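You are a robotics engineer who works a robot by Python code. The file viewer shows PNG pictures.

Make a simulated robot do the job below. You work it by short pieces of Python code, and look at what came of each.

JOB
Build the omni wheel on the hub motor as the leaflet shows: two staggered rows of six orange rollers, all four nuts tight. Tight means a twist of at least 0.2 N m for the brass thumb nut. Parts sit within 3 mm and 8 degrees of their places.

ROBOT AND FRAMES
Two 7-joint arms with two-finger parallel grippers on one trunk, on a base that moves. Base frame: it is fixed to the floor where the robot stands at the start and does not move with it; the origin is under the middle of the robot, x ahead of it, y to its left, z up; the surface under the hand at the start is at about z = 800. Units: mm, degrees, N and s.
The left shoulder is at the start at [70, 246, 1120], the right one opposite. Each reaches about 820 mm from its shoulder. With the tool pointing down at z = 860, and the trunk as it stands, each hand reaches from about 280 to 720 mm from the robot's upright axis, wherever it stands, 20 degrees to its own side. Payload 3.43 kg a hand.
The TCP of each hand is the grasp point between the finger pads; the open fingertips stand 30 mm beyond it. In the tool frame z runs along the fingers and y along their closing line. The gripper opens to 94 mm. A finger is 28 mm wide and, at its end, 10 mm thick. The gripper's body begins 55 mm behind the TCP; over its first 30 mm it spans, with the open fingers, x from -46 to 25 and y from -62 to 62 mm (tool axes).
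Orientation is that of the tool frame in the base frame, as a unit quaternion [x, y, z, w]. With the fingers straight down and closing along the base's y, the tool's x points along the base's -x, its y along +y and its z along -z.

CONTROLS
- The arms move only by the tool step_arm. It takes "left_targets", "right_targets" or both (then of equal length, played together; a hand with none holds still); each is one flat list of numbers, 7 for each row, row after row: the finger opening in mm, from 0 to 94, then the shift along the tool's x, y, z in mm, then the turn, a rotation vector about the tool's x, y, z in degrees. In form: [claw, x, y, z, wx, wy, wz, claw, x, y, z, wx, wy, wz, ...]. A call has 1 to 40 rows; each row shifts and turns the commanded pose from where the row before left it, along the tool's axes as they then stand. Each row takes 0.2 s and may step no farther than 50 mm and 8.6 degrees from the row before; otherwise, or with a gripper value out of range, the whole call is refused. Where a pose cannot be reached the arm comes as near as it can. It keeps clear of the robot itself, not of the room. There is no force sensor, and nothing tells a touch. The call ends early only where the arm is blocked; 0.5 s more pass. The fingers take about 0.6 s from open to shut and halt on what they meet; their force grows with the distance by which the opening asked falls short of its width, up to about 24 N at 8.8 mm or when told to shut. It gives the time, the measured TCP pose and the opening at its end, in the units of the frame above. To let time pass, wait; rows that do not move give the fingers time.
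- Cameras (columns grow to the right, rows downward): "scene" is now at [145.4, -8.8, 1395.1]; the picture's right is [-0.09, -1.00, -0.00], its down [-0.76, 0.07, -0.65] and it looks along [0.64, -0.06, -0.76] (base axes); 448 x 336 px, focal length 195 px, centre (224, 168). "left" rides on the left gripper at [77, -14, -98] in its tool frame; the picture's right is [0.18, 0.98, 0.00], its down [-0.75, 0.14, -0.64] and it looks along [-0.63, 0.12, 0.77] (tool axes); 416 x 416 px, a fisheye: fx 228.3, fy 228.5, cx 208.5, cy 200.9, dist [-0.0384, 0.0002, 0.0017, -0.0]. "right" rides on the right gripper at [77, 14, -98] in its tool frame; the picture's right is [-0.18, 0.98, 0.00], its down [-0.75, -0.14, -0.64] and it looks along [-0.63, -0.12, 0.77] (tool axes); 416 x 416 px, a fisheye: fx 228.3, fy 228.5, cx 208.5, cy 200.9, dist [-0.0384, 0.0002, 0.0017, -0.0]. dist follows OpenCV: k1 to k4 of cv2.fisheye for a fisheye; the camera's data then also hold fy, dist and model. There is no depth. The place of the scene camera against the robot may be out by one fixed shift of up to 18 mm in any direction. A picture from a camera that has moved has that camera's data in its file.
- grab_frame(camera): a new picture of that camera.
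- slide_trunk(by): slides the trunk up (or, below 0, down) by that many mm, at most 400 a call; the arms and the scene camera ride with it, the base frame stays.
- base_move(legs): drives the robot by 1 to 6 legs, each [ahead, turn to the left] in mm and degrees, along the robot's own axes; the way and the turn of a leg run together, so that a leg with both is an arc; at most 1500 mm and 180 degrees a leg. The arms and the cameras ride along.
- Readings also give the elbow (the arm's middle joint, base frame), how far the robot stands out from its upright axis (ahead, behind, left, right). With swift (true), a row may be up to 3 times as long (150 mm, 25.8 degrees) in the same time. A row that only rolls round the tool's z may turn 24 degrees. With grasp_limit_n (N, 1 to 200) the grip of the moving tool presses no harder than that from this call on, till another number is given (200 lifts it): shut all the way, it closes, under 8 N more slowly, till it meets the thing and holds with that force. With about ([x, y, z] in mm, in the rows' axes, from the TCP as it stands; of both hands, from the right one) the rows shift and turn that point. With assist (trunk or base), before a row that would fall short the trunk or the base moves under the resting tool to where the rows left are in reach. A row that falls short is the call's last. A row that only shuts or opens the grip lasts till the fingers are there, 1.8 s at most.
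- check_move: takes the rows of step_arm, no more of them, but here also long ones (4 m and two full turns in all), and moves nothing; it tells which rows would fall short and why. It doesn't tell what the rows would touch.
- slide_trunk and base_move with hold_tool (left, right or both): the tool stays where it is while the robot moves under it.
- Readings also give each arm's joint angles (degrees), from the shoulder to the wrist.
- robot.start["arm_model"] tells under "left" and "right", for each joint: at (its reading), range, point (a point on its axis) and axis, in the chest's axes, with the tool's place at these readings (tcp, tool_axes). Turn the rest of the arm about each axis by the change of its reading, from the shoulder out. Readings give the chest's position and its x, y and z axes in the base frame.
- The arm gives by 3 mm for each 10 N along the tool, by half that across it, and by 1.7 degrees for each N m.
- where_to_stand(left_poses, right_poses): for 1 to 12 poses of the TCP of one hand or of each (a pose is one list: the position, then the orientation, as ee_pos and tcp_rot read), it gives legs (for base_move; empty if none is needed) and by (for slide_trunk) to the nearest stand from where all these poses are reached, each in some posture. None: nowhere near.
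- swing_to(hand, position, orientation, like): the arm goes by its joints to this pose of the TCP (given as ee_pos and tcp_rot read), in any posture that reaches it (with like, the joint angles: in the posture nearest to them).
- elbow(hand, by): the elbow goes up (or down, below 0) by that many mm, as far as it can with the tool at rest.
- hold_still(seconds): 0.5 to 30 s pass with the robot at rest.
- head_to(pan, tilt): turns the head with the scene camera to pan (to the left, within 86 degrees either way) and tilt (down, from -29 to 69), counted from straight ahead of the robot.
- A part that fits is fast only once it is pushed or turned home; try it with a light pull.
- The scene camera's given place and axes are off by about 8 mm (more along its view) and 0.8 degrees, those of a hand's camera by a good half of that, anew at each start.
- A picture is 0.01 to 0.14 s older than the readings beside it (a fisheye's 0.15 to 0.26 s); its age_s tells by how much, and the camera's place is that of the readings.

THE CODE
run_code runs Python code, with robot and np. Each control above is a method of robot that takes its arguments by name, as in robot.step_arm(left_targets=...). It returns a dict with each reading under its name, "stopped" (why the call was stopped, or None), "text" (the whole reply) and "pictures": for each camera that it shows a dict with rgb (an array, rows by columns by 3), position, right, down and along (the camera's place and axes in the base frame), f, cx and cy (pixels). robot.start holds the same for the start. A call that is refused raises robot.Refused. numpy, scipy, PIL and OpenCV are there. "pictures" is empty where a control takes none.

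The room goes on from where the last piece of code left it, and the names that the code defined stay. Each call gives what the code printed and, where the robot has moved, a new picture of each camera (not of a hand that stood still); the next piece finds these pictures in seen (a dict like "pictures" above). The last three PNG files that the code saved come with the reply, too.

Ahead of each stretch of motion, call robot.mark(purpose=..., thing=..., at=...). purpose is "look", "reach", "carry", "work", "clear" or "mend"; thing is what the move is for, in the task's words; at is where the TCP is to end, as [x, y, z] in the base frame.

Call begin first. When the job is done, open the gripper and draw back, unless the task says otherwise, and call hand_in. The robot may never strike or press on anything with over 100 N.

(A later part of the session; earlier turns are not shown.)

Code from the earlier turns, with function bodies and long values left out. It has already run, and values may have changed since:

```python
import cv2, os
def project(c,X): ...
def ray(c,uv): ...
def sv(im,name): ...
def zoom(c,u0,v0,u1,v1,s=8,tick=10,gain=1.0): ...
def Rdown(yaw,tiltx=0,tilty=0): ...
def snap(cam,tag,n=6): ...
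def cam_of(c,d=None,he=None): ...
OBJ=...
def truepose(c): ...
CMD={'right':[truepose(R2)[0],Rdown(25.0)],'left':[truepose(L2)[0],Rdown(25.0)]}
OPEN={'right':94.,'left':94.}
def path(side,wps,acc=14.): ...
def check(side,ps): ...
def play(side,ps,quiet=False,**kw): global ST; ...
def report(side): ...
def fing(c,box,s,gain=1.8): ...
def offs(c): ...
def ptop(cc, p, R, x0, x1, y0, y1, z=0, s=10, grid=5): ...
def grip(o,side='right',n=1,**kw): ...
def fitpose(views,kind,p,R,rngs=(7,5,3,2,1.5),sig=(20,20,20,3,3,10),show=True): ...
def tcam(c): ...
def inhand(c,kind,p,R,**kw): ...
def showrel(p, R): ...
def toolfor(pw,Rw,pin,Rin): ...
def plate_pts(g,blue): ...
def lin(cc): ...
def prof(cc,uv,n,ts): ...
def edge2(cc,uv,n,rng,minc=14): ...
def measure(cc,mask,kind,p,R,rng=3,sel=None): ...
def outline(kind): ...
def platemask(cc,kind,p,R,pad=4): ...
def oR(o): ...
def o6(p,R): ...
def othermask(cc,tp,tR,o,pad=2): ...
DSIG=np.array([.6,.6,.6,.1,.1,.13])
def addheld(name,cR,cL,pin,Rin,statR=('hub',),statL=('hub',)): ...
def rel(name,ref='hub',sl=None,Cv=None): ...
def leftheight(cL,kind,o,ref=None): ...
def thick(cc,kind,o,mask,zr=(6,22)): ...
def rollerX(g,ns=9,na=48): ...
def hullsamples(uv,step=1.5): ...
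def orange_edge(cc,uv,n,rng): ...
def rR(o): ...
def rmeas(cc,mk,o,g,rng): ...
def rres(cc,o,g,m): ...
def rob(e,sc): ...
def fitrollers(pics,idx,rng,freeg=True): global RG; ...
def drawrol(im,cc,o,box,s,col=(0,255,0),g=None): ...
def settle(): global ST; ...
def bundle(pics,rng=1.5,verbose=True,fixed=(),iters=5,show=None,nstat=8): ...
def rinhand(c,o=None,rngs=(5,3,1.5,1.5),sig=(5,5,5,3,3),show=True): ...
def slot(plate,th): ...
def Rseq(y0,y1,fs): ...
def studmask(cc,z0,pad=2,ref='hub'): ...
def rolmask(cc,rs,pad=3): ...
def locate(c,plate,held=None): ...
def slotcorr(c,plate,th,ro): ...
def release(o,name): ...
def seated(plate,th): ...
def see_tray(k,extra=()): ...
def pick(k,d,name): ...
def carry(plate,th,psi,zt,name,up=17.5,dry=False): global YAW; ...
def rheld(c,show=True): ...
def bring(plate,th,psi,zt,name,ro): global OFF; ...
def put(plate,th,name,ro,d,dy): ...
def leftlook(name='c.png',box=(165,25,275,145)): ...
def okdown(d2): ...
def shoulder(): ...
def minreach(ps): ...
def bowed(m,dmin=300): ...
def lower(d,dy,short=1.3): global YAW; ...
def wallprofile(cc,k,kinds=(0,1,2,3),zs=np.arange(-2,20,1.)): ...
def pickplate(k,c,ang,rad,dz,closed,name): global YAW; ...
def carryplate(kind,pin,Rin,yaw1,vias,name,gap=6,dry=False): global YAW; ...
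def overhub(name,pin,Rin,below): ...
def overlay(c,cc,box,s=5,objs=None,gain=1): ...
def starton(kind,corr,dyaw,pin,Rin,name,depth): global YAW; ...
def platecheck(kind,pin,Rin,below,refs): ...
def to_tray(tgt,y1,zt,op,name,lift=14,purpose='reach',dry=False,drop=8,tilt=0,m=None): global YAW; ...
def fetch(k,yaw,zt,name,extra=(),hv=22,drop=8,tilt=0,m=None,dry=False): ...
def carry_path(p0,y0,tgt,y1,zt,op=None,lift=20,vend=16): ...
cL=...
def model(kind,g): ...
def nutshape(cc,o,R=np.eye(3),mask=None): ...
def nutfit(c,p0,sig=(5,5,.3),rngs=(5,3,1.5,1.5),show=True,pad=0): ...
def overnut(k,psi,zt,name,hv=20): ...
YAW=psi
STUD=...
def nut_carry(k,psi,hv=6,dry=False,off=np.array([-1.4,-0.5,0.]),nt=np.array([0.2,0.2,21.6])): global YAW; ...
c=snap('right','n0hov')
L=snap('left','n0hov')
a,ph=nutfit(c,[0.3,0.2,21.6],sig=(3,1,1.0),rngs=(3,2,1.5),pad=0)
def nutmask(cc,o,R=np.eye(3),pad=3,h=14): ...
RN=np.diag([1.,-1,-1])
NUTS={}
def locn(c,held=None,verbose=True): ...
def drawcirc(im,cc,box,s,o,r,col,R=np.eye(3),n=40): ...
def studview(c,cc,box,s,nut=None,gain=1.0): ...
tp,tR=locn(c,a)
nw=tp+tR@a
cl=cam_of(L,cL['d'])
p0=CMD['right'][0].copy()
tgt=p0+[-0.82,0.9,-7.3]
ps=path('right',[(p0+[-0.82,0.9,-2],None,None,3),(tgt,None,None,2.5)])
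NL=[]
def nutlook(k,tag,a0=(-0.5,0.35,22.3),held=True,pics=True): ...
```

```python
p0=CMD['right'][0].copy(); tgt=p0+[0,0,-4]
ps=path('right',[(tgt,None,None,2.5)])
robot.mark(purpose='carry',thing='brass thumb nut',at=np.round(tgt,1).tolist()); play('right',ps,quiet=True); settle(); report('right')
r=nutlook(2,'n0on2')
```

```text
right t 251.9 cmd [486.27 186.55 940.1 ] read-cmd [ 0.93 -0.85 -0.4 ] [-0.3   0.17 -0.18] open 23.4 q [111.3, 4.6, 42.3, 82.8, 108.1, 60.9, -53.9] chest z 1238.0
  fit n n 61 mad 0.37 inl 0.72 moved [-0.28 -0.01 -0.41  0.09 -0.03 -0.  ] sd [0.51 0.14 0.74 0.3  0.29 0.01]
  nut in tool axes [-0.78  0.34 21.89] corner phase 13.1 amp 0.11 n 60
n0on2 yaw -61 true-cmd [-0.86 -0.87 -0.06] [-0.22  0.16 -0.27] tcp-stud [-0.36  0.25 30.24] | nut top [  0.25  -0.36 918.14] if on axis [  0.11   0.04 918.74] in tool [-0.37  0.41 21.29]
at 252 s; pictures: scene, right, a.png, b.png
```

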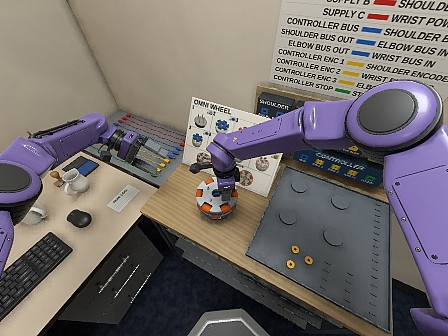

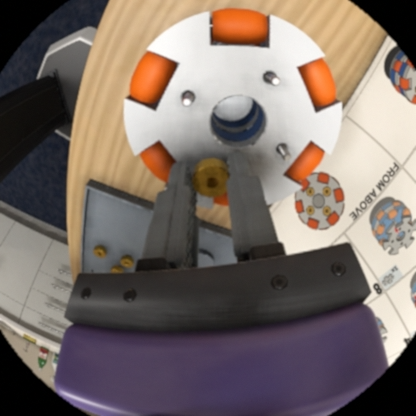

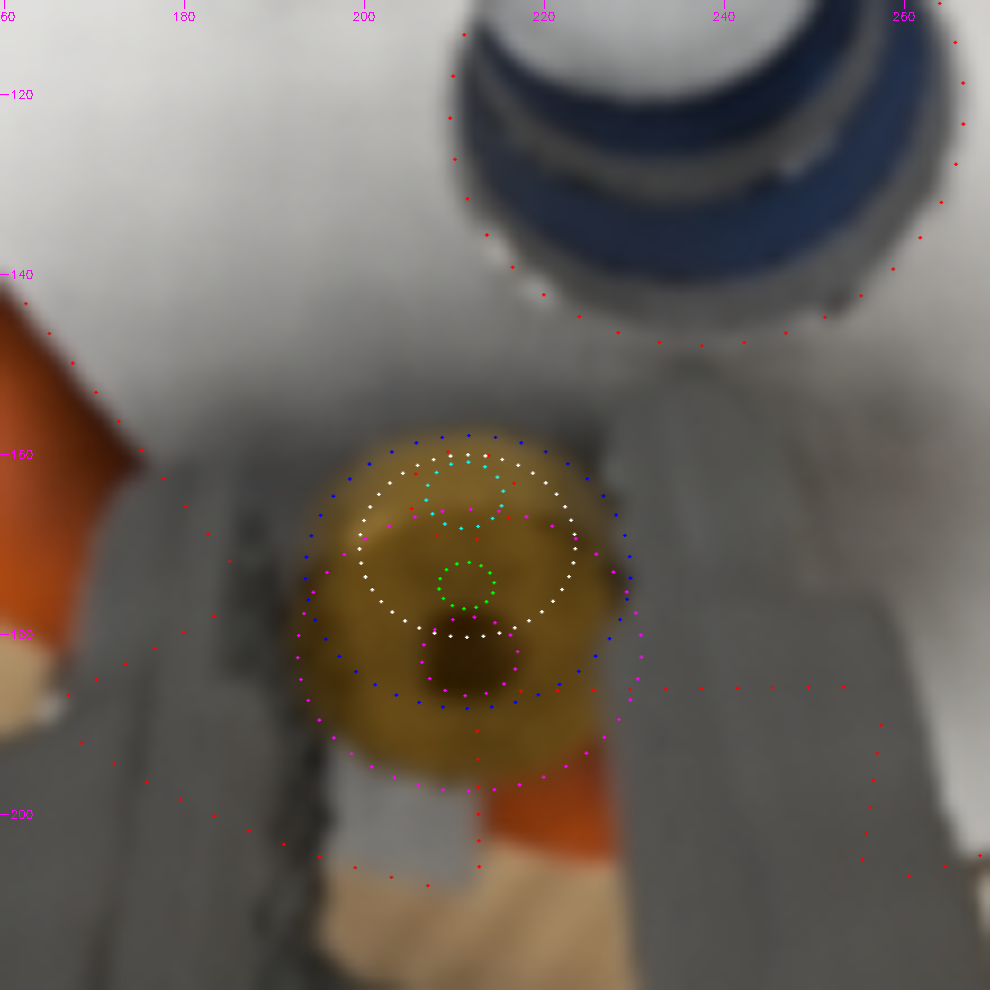

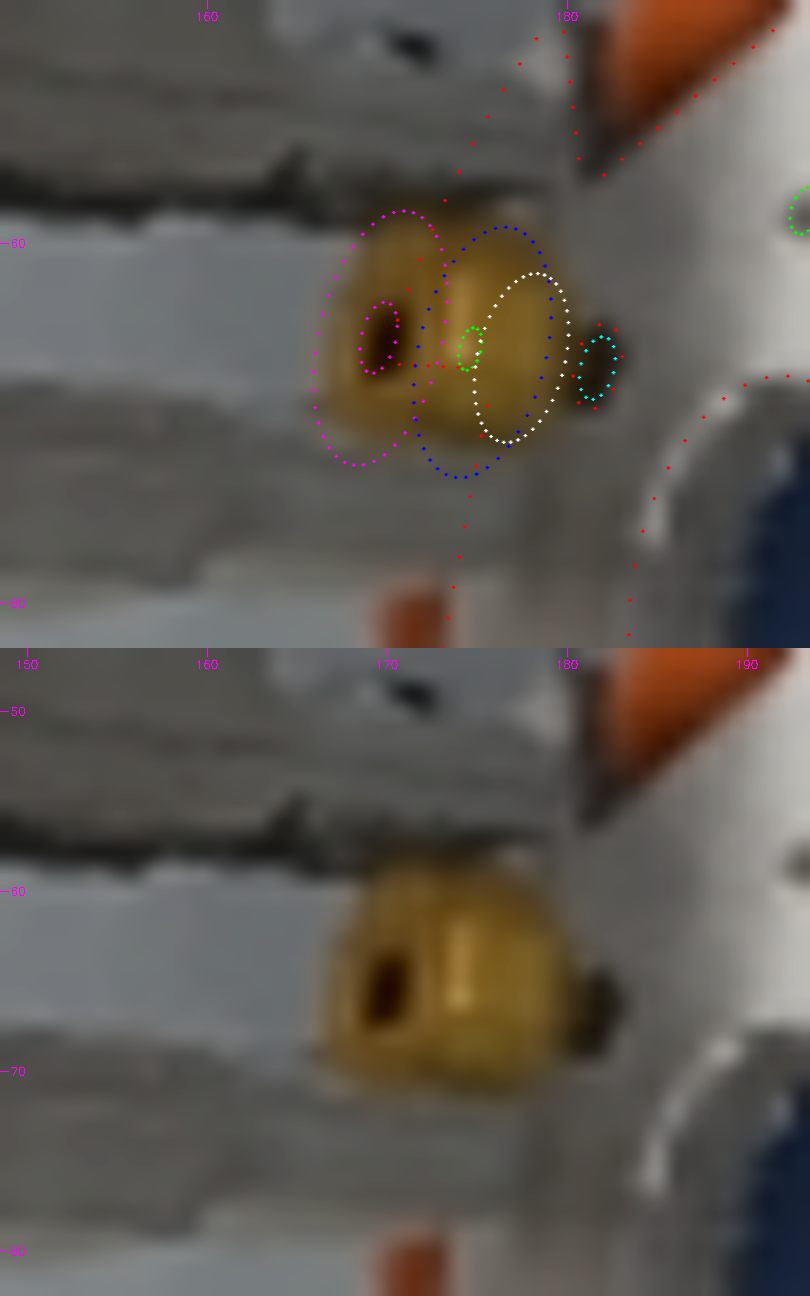

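```python
p0=CMD['right'][0].copy(); tgt=p0+[0,0.1,-4]
ps=path('right',[(tgt,None,None,2.5)])
robot.mark(purpose='carry',thing='brass thumb nut',at=np.round(tgt,1).tolist()); play('right',ps,quiet=True); settle(); report('right')
r=nutlook(2,'n0on3')
```

```text
right t 253.1 cmd [486.27 186.65 936.1 ] read-cmd [-0.97 -1.25  3.6 ] [-0.2   0.12 -0.18] open 23.4 q [111.0, 4.4, 42.3, 82.5, 107.9, 60.8, -53.7] chest z 1239.0
  fit n n 61 mad 0.29 inl 0.92 moved [-1.1  -0.12  0.82  0.02  0.06  0.  ] sd [0.48 0.13 0.69 0.29 0.29 0.01]
  nut in tool axes [-1.6   0.23 23.12] corner phase 8.9 amp 0.04 n 62
n0on3 yaw -61 true-cmd [-0.85 -0.62  2.18] [-0.2   0.05 -0.24] tcp-stud [-0.35  0.61 28.48] | nut top [  0.6   -0.76 915.16] if on axis [  0.29   0.1  916.47] in tool [-0.69  0.37 21.81]
at 253 s; pictures: scene, a.png, b.png
```

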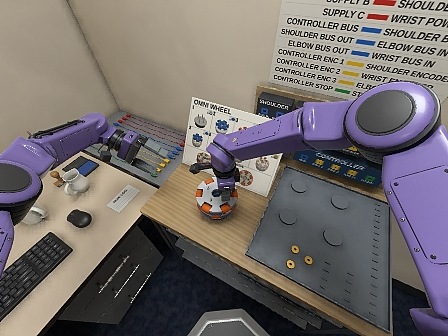

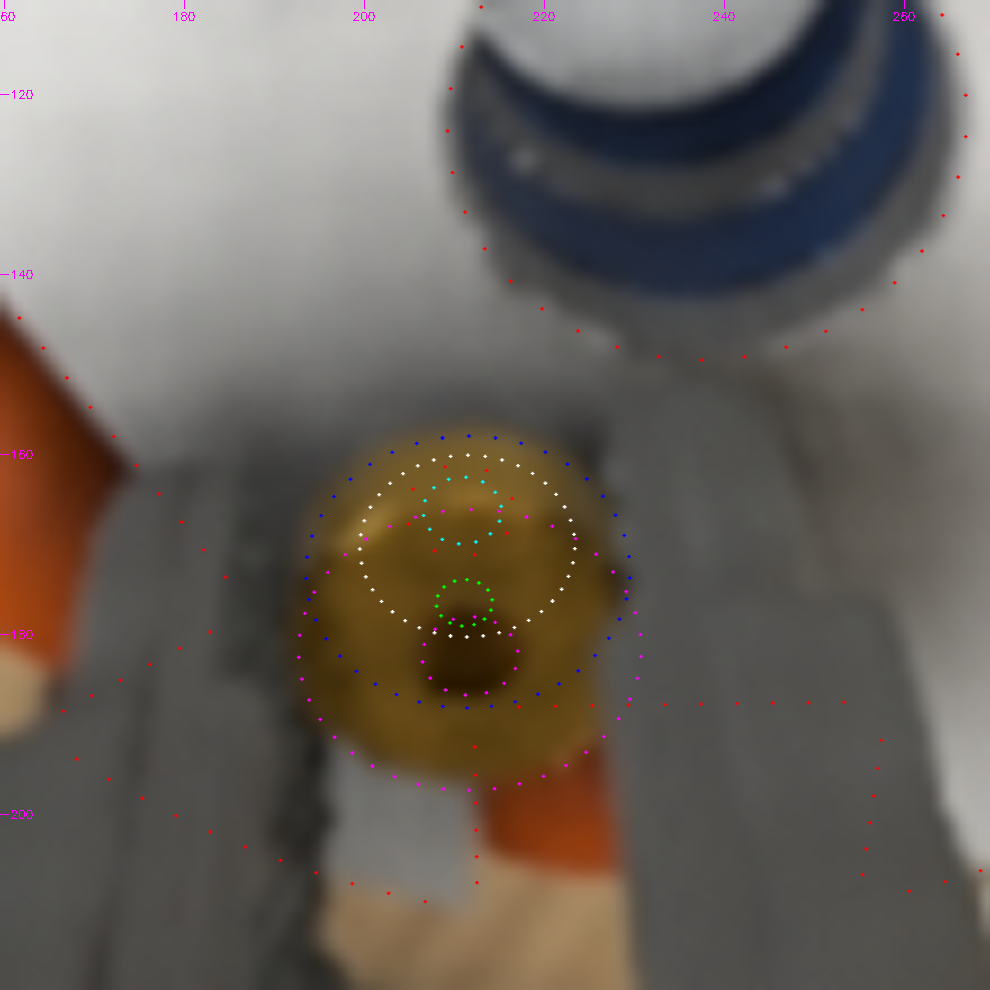

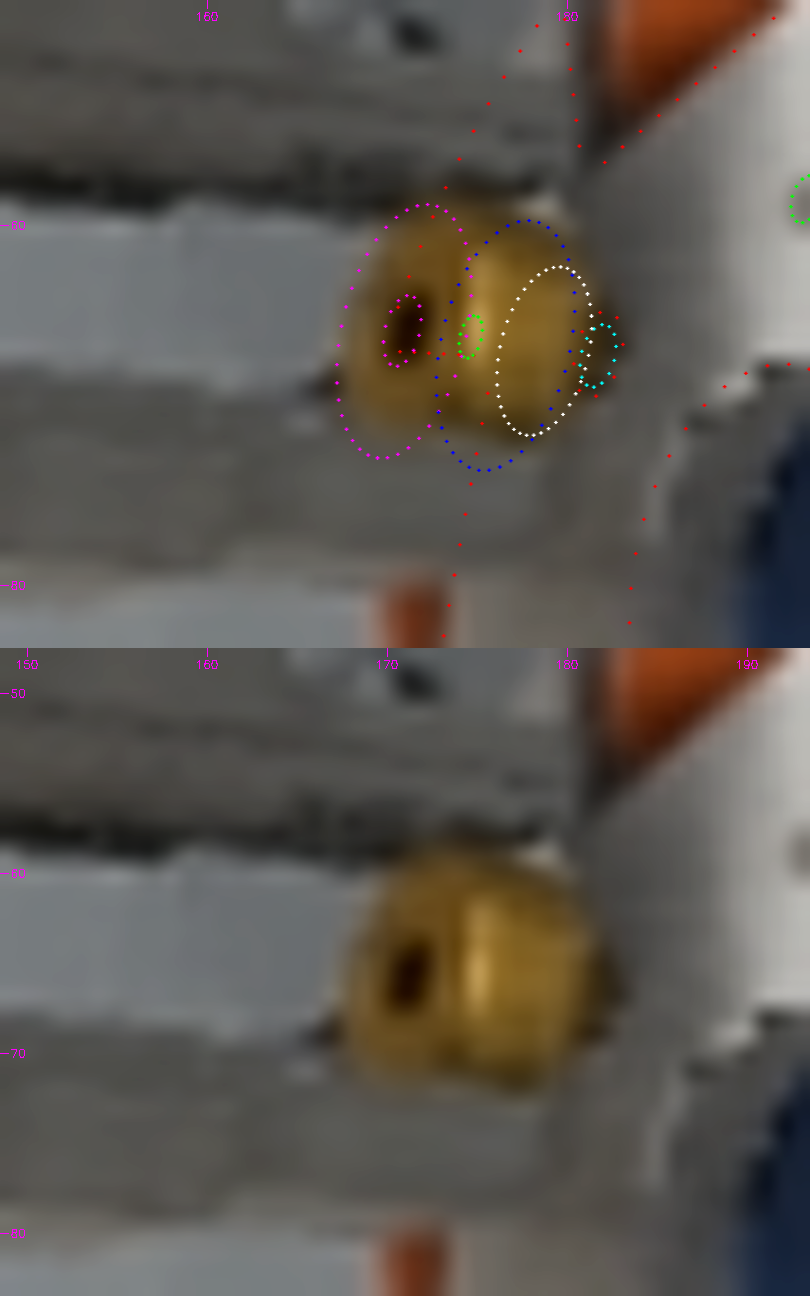

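```python
def rollps(dpsi,p1=None,nt=(0,0,0),op=None,y0=None,p0=None,vmax=23.5,acc=9.,vend=None):
    """roll about the point nt (tool axes), going linearly to p1 for that point"""
    y0=YAW if y0 is None else y0; p0=CMD['right'][0] if p0 is None else p0; nt=np.array(nt,float); op=OPEN['right'] if op is None else op
    A=abs(dpsi); n=1
    while True:
        v=np.minimum(np.minimum(acc*(np.arange(n)+1),(acc if vend is None else vend)*(n-np.arange(n))),vmax)
        if v.sum()>=A: break
        n+=1
    f=np.cumsum(v)/v.sum(); a0=p0+Rdown(y0).apply(nt); a1=a0 if p1 is None else p1
    return [(a0+(a1-a0)*x-Rdown(y0+dpsi*x).apply(nt),Rdown(y0+dpsi*x),op) for x in f]
ps=rollps(-210,nt=(-0.55,0.37,0)); print(check('right',ps))
robot.mark(purpose='work',thing='brass thumb nut',at=np.round(ps[-1][0],1).tolist()); play('right',ps,quiet=True); YAW-=210; settle(); report('right')
r=nutlook(2,'n0s1')
```

```text
(11, 'every row is in reach')
right t 256.3 cmd [487.22 185.79 936.1 ] read-cmd [-1.72 -1.99  1.6 ] [-0.25 -0.24 -0.3 ] open 23.4 q [119.9, -8.3, 26.5, 83.0, 138.1, 49.1, 146.3] chest z 1239.4
  fit n n 57 mad 0.22 inl 0.91 moved [-1.23 -0.31  1.24 -0.04  0.08 -0.  ] sd [0.47 0.12 0.68 0.29 0.29 0.01]
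  nut in tool axes [-1.73  0.04 23.54] corner phase -9.8 amp 0.04 n 56
n0s1 yaw -271 true-cmd [-1.46 -1.31  1.53] [-0.2  -0.2  -0.32] tcp-stud [-0.01 -0.94 27.83] | nut top [  0.08   0.7  914.09] if on axis [ -0.06   0.01 915.11] in tool [-1.03  0.15 22.52]
at 256 s; pictures: scene, right, a.png, b.png
```

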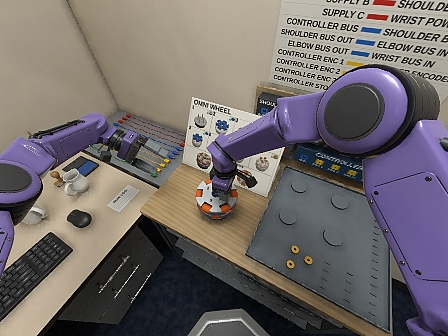

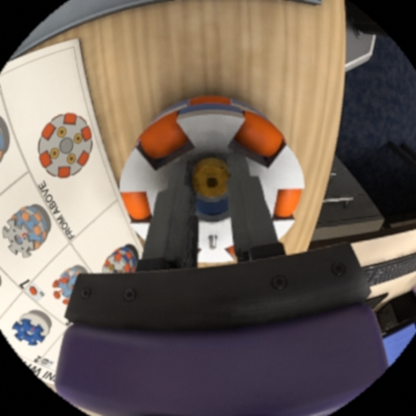

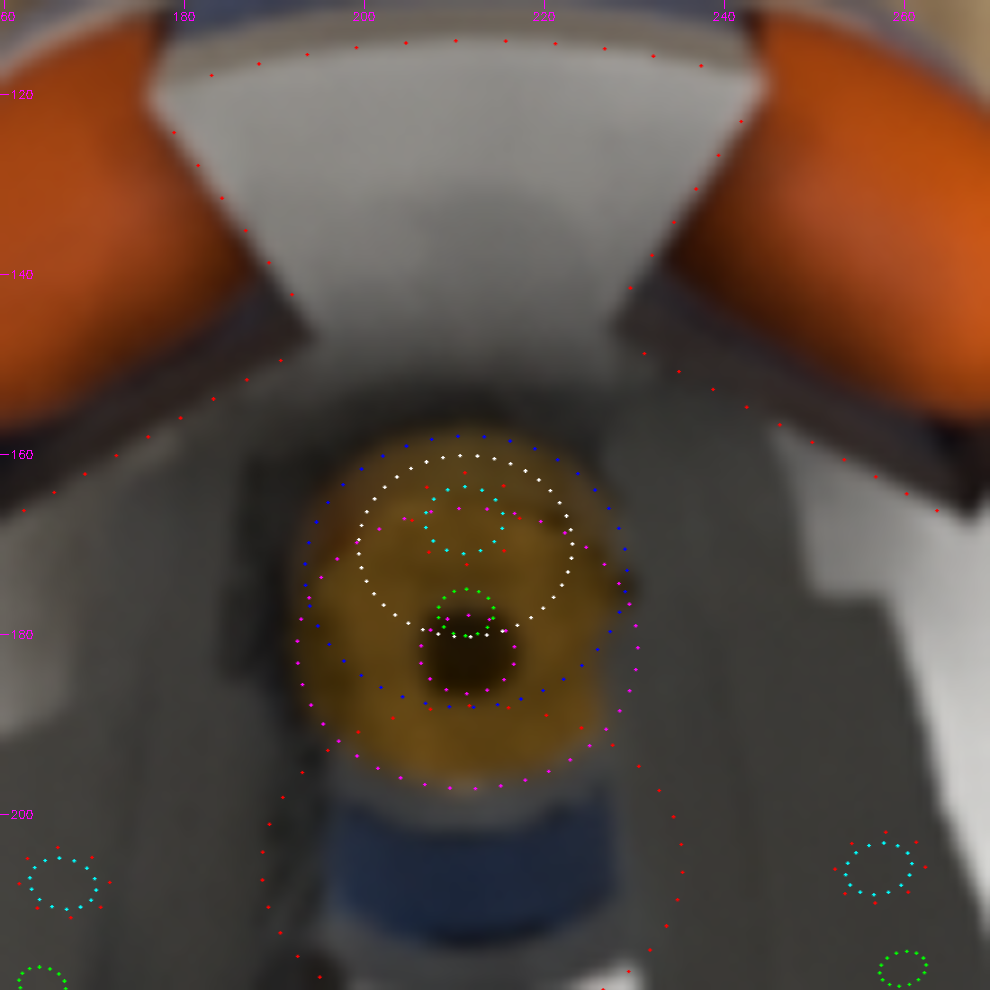

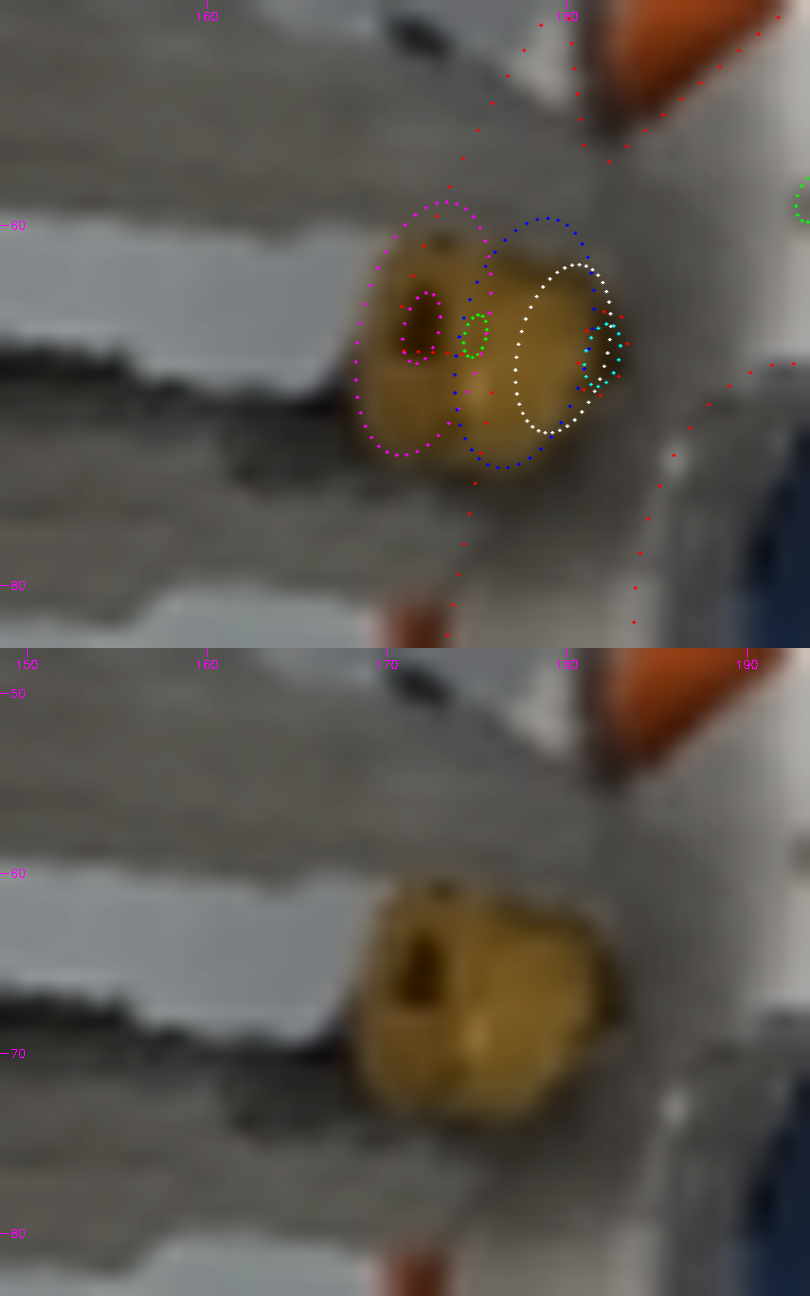

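```python
OFFH=np.array([-1.2,-0.8,0.]); NT=(0,0.3,0)
def windback(k,y1,z,op=31,dry=False):
    global YAW
    ax=np.r_[STUD[k][:2]-OFFH[:2],z]
    ps=[(CMD['right'][0],CMD['right'][1],op)]+rollps(y1-YAW,p1=ax,nt=NT,op=op,acc=12)
    ck=check('right',ps)
    if dry or ck[1]!='every row is in reach': print(ck); return False
    robot.mark(purpose='work',thing='brass thumb nut',at=np.round(ps[-1][0],1).tolist()); play('right',ps,quiet=True); YAW=y1; return True
def stroke(k,dpsi,dz,op=10,dry=False,**kw):
    global YAW
    ax=np.r_[STUD[k][:2]-OFFH[:2],CMD['right'][0][2]+dz]
    ps=([(CMD['right'][0],CMD['right'][1],op)] if OPEN['right']!=op else [])+rollps(dpsi,p1=ax,nt=NT,op=op,**dict(dict(acc=12),**kw))
    ck=check('right',ps)
    if dry or ck[1]!='every row is in reach': print(ck); return False
    robot.mark(purpose='work',thing='brass thumb nut',at=np.round(ps[-1][0],1).tolist()); play('right',ps,quiet=True); YAW+=dpsi; return True
for y in (29,44,59,74,89): print(y,end=' '); windback(2,y,937,dry=True)
print(robot.start['arm_model']['right'])
```

```text
29 (15, 'every row is in reach')
44 (16, 'every row is in reach')
59 (17, 'every row is in reach')
74 (17, 'right hand would fall short: row 17 (row 17: joint 7 at its end (1 is at the shoulder); short by 2.0 mm and 14.0 degrees; another posture of the arm reaches the last pose; with assist the robot looks for a place from which the rows are in reach)')
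89 (18, 'right hand would fall short: row 17, 18 (row 17: joint 7 at its end (1 is at the shoulder); short by 0.0 mm and 17.0 degrees; another posture of the arm reaches the last pose; with assist the robot looks for a place from which the rows are in reach)')
{'at': [154.07, 63.12, 64.28, 134.41, 92.27, 117.52, -152.66], 'range': [[-66.0, 170.0], [-23.0, 147.0], [-147.0, 147.0], [2.0, 144.0], [-164.0, 164.0], [-164.0, 164.0], [-172.0, 172.0]], 'point': [[69.9, -177.0, 0.1], [69.9, -246.2, 0.1], [87.0, -323.6, 35.4], [149.1, -492.3, 133.7], [210.6, -404.8, 163.6], [299.6, -196.7, 185.5], [299.6, -196.7, 130.5]], 'axis': [[0.0, -1.0, 0.0001], [0.8994, 0.0, -0.4371], [0.1976, -0.8919, 0.4068], [-0.6411, 0.1963, 0.7419], [0.3914, 0.9152, 0.0961], [-0.3974, 0.7691, -0.5006], [0.0003, -0.0004, -1.0]], 'slides': [False, False, False, False, False, False, False], 'tcp': [299.6, -196.7, -4.5], 'tool_axes': [[-1.0, 0.0, -0.0003], [0.0, 1.0, -0.0004], [0.0003, -0.0004, -1.0]]}
at 256 s; pictures: scene
```

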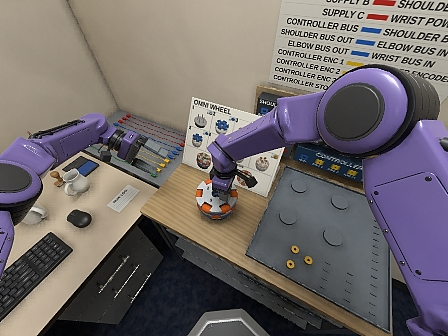

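```python
windback(2,59,937.0,op=32); report('right')
r=nutlook(2,'n0b1',a0=(0,0.3,21.6))
```

```text
right t 260.6 cmd [487.22 186.07 937.  ] read-cmd [-2.12 -1.17  1.8 ] [ 0.1   0.06 -0.08] open 32.8 q [105.9, 9.3, 49.5, 82.8, 96.1, 66.2, -171.8] chest z 1242.0
  fit n n 91 mad 0.27 inl 0.87 moved [ 0.16 -0.24  0.93  0.08 -0.06  0.  ] sd [0.35 0.09 0.5  0.29 0.29 0.01]
  nut in tool axes [ 0.16  0.06 22.53] corner phase -12.6 amp 0.14 n 119
n0b1 yaw 59 true-cmd [-1.06 -0.58  0.42] [ 0.01  0.05 -0.48] tcp-stud [ 0.4   0.07 27.62] | nut top [  0.24  -0.03 914.89] if on axis [  0.16  -0.14 915.08] in tool [ 0.3   0.08 22.33]
at 261 s; pictures: scene, right, a.png, b.png
```

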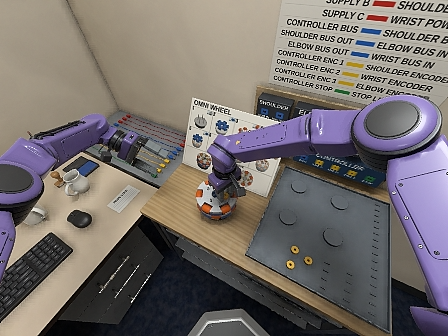

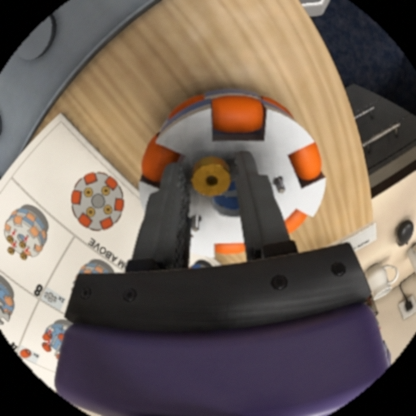

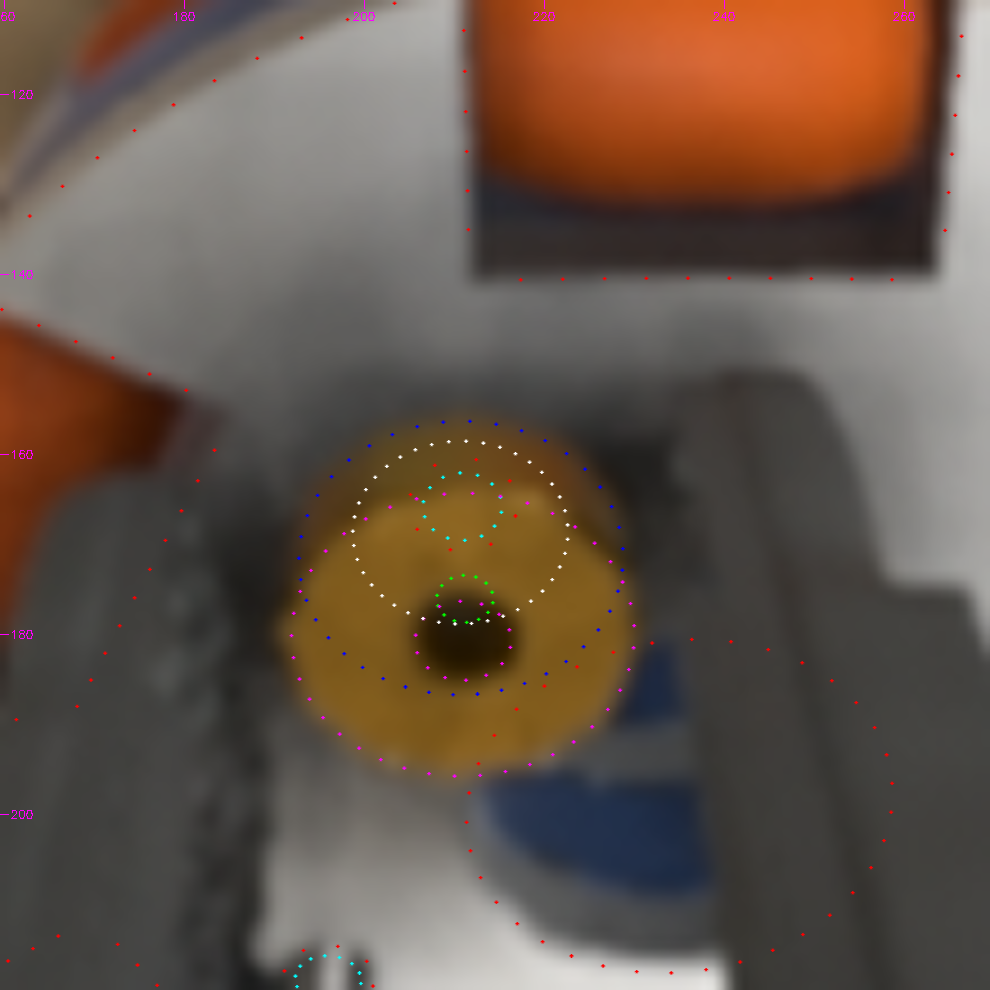

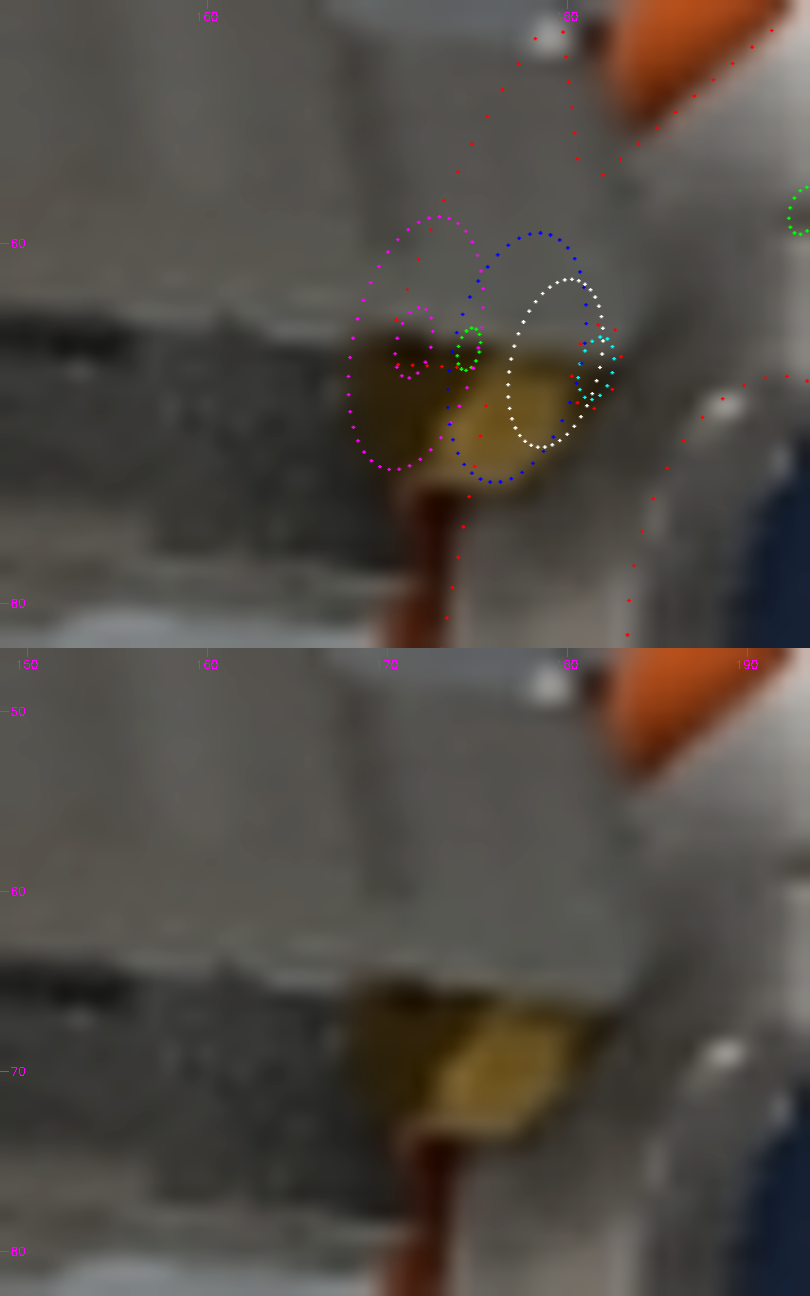

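```python
stroke(2,-345,-1.3); report('right')
r=nutlook(2,'n0s2',a0=(0,0.3,22.3))
```

```text
right t 264.9 cmd [487.26 186.14 935.7 ] read-cmd [-1.76 -1.64  1.2 ] [ 0.32 -0.05 -0.1 ] open 23.2 q [120.1, -8.3, 26.3, 83.3, 138.7, 48.4, 161.1] chest z 1238.1
  fit n n 52 mad 0.26 inl 0.92 moved [ 0.22 -0.13  0.47  0.03 -0.03  0.  ] sd [0.49 0.12 0.71 0.29 0.29 0.01]
  nut in tool axes [ 0.22  0.17 22.77] corner phase -7.3 amp 0.03 n 47
n0s2 yaw -286 true-cmd [-1.24 -0.63  1.02] [ 0.28 -0.12  0.24] tcp-stud [ 0.25  0.08 26.92] | nut top [  0.08   0.03 913.94] if on axis [  0.05  -0.03 914.02] in tool [ 0.28  0.18 22.69]
at 265 s; pictures: scene, right, a.png, b.png
```

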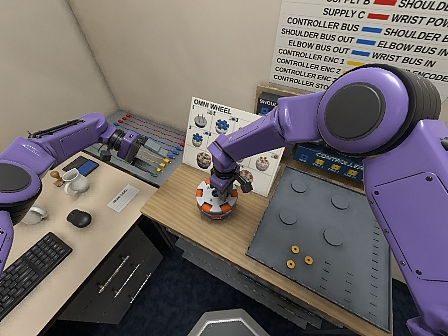

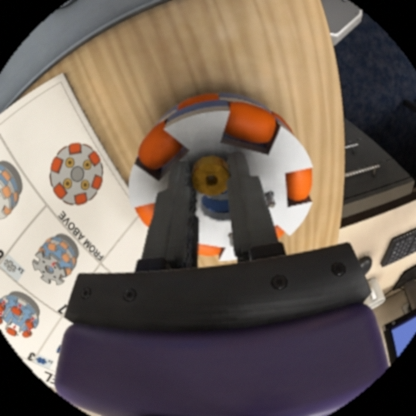

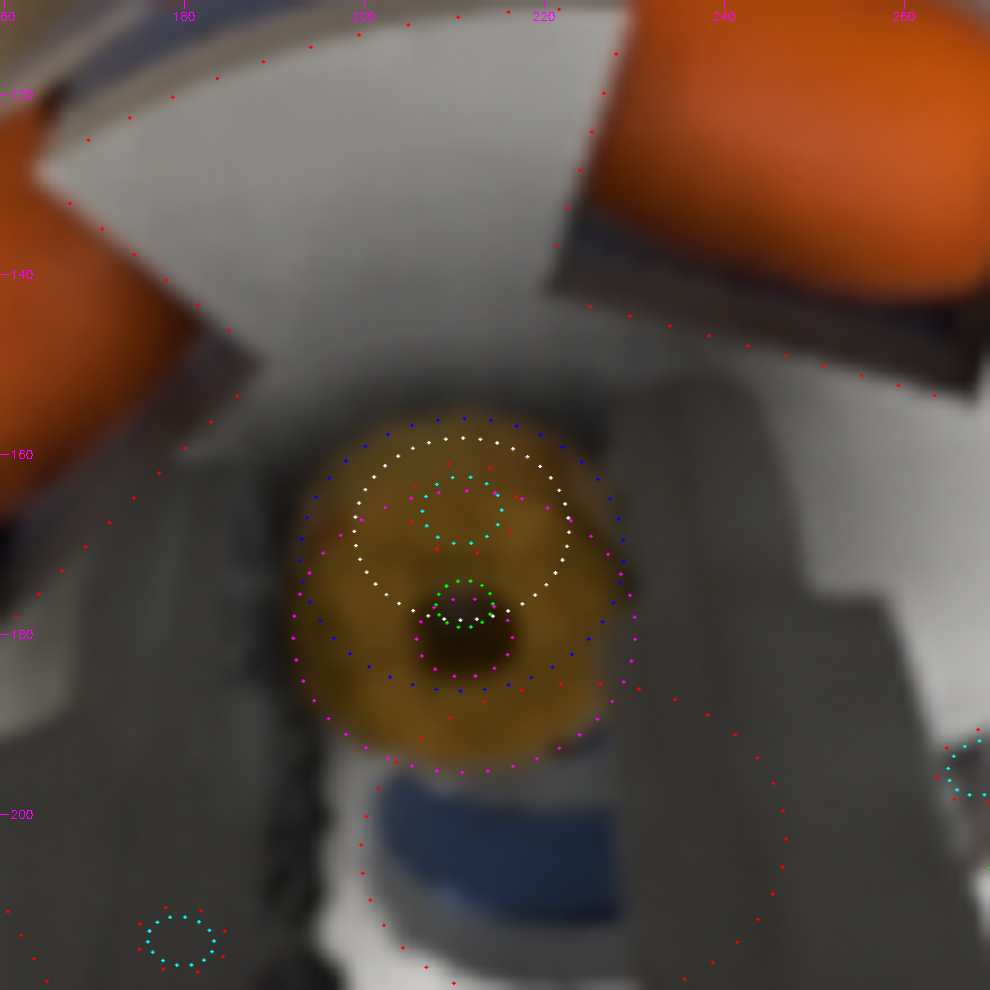

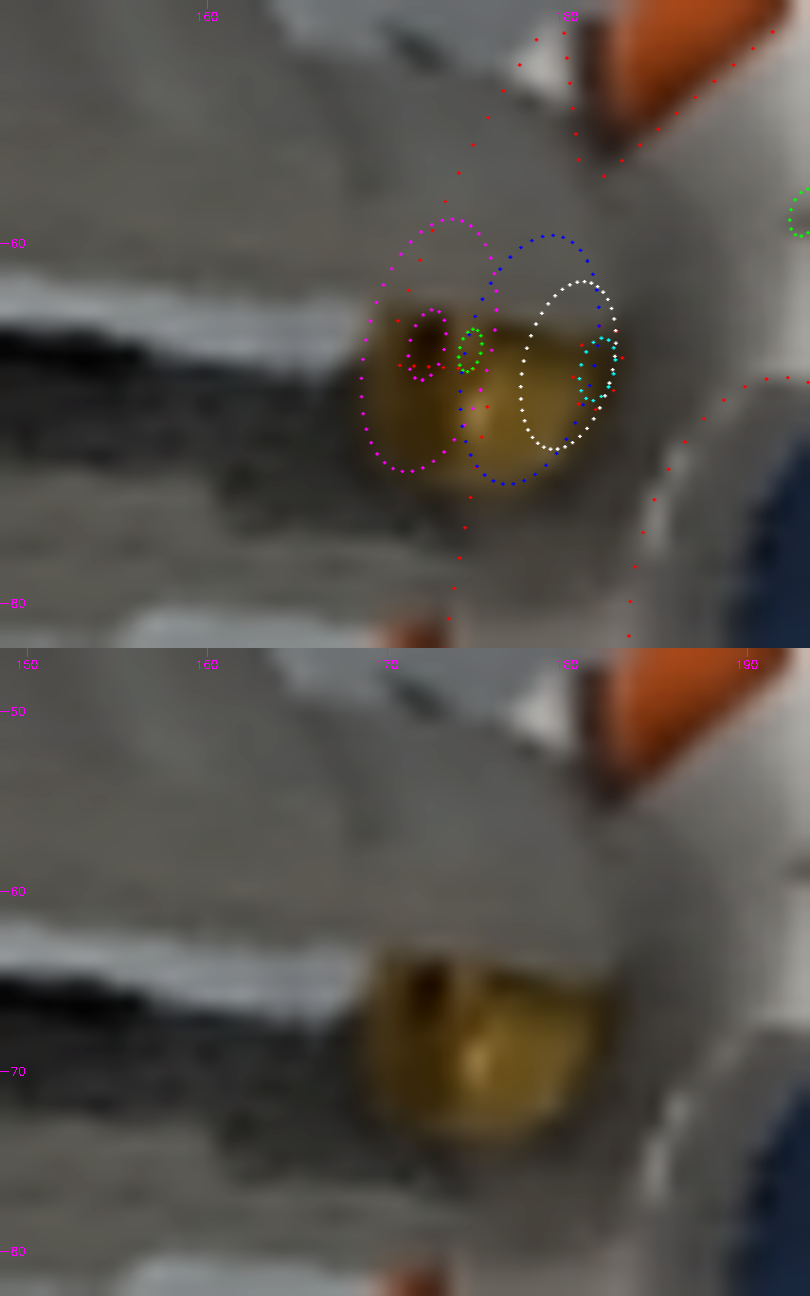

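```python
windback(2,44,935.5,op=32); report('right')
r=nutlook(2,'n0b2',a0=(0,0.3,22.),pics=False)
stroke(2,-330,-1.0); report('right')
r=nutlook(2,'n0s3',a0=(0,0.3,22.3))
```

```text
right t 269.2 cmd [487.18 186.01 935.5 ] read-cmd [-1.08 -0.41  0.2 ] [ 0.26 -0.02 -0.06] open 32.3 q [106.2, 9.2, 49.1, 83.0, 96.8, 65.5, -156.7] chest z 1241.0
  fit n n 91 mad 0.18 inl 0.91 moved [ 0.05 -0.19 -0.19 -0.01 -0.05 -0.  ] sd [0.34 0.08 0.49 0.29 0.28 0.01]
  nut in tool axes [ 0.05  0.11 21.81] corner phase -12.1 amp 0.12 n 120
n0b2 yaw 44 true-cmd [-0.9  -0.82  0.25] [ 0.22  0.09 -0.58] tcp-stud [ 0.51 -0.24 25.95] | nut top [  0.37  -0.11 913.94] if on axis [  0.17  -0.25 914.29] in tool [ 0.29  0.15 21.47]
right t 273.5 cmd [487.26 186.14 934.5 ] read-cmd [-0.76 -0.04  1.  ] [ 0.   -0.   -0.26] open 23.3 q [119.3, -7.8, 27.0, 82.8, 137.2, 49.2, 161.5] chest z 1238.9
  fit n n 54 mad 0.33 inl 0.94 moved [-0.61 -0.27  0.46  0.08  0.02  0.  ] sd [0.49 0.12 0.71 0.29 0.29 0.01]
  nut in tool axes [-0.61  0.03 22.76] corner phase 2.8 amp 0.07 n 50
n0s3 yaw -286 true-cmd [-1.23 -0.66  0.4 ] [-0.01  0.04  0.3 ] tcp-stud [ 0.26  0.06 25.1 ] | nut top [  0.37   0.65 912.14] if on axis [  0.06  -0.03 913.22] in tool [ 0.13  0.15 21.68]
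at 274 s; pictures: scene, a.png, b.png
```

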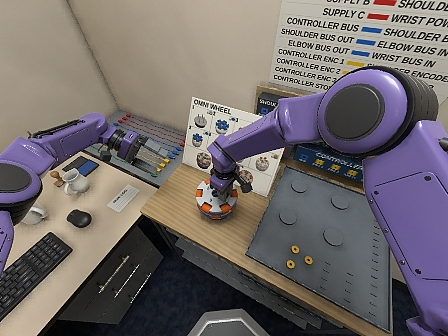

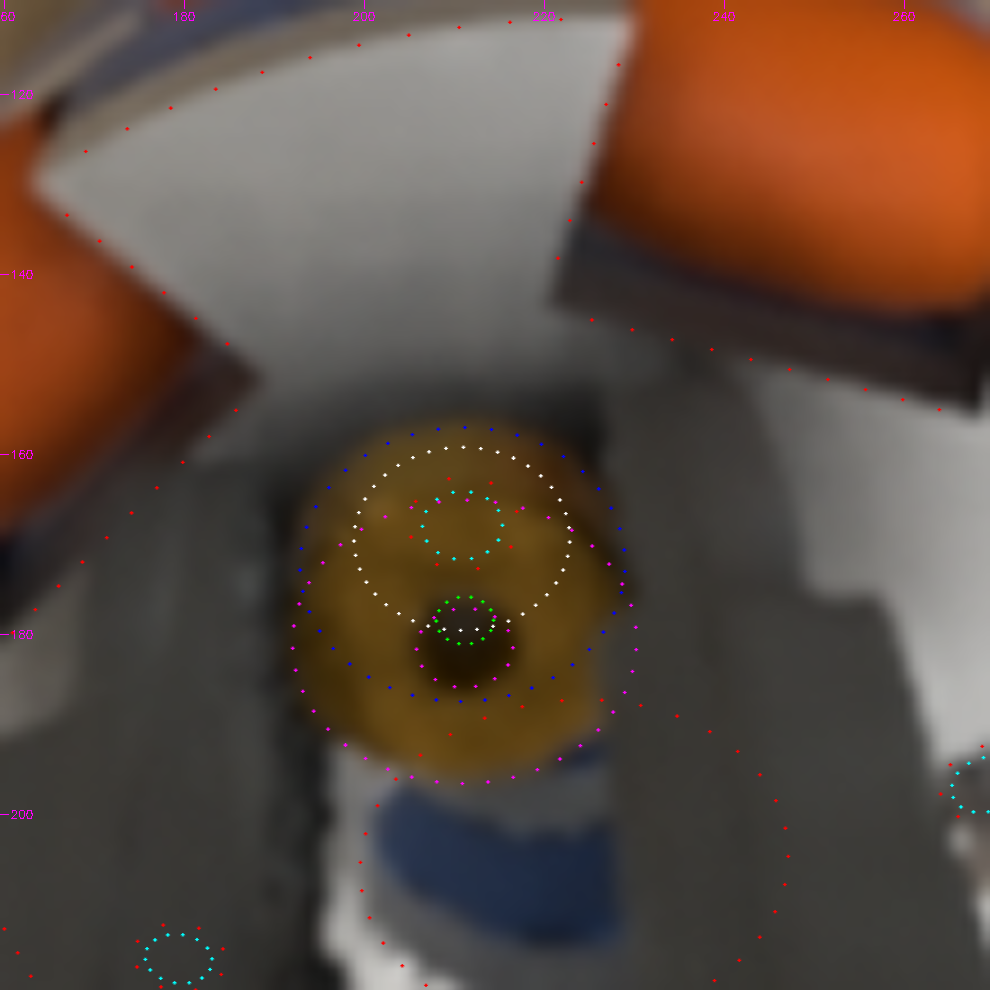

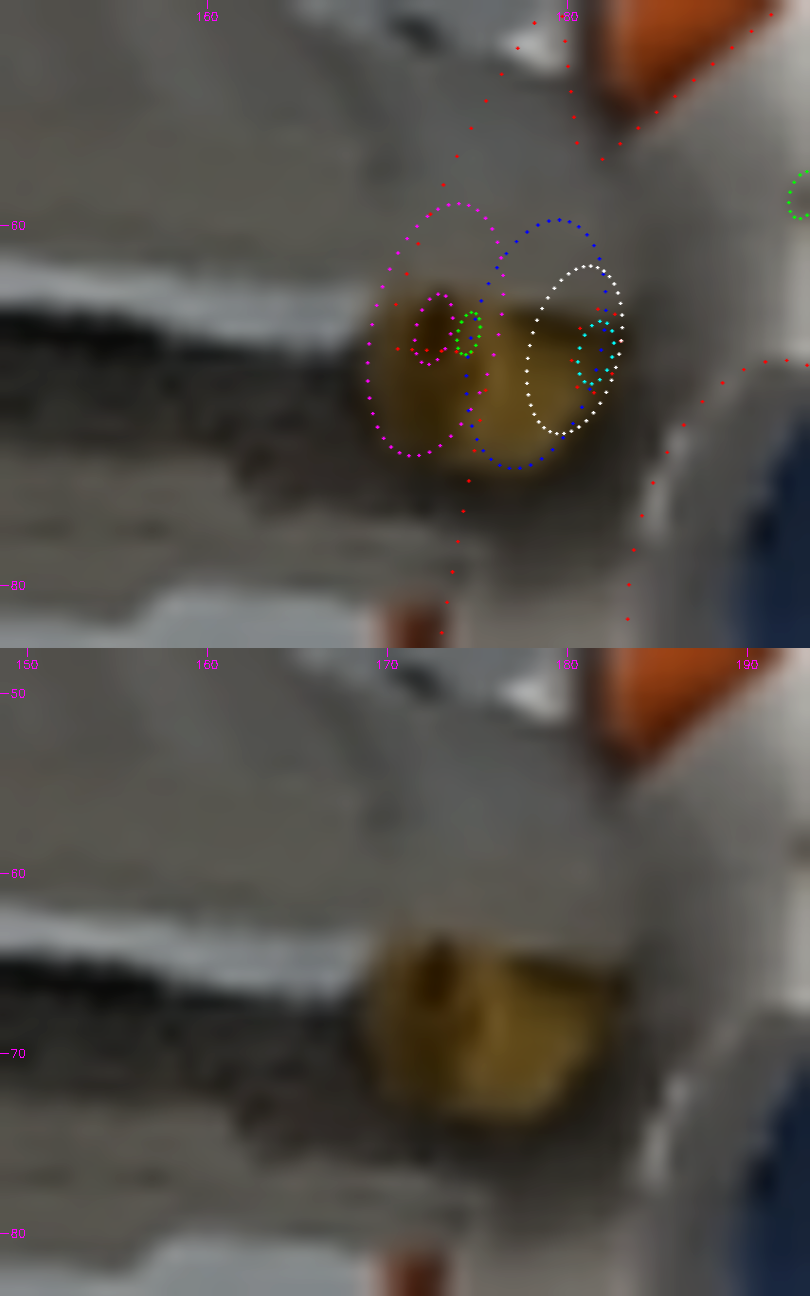

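```python
def cyc(k,z,tag,dpsi=-330,y1=44,pics=True,**kw):
    windback(k,y1,z,op=32)
    r=nutlook(k,tag+'b',a0=(0,0.3,22.),pics=False)
    stroke(k,dpsi,dpsi/360,**kw); report('right')
    return nutlook(k,tag,a0=(0,0.3,22.),pics=pics)
r=cyc(2,934.6,'n0s4')
```

```text
fit n n 89 mad 0.23 inl 0.97 moved [ 0.1  -0.33 -0.51  0.02  0.09  0.  ] sd [0.35 0.08 0.5  0.29 0.29 0.01]
  nut in tool axes [ 0.1  -0.03 21.49] corner phase -13.5 amp 0.10 n 116
n0s4b yaw 44 true-cmd [-0.88 -0.63 -0.22] [ 0.3   0.07 -0.62] tcp-stud [ 0.53 -0.05 24.58] | nut top [  0.45  -0.03 912.89] if on axis [  0.16  -0.23 913.39] in tool [ 0.45  0.03 20.98]
right t 282.1 cmd [487.26 186.14 933.68] read-cmd [-0.26 -1.74  0.42] [ 0.16 -0.02 -0.1 ] open 23.3 q [118.7, -6.7, 28.0, 82.9, 134.7, 49.4, 162.8] chest z 1239.7
  fit n n 55 mad 0.27 inl 0.89 moved [-0.29 -0.38 -0.47  0.09  0.01  0.  ] sd [0.53 0.12 0.74 0.29 0.29 0.01]
  nut in tool axes [-0.29 -0.08 21.53] corner phase 14.7 amp 0.18 n 50
n0s4 yaw -286 true-cmd [-1.26 -0.91 -0.36] [0.14 0.02 0.18] tcp-stud [ 0.23 -0.19 23.53] | nut top [  0.37   0.12 911.8 ] if on axis [  0.26  -0.12 912.18] in tool [-0.03 -0.04 21.15]
at 282 s; pictures: scene, a.png, b.png
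```

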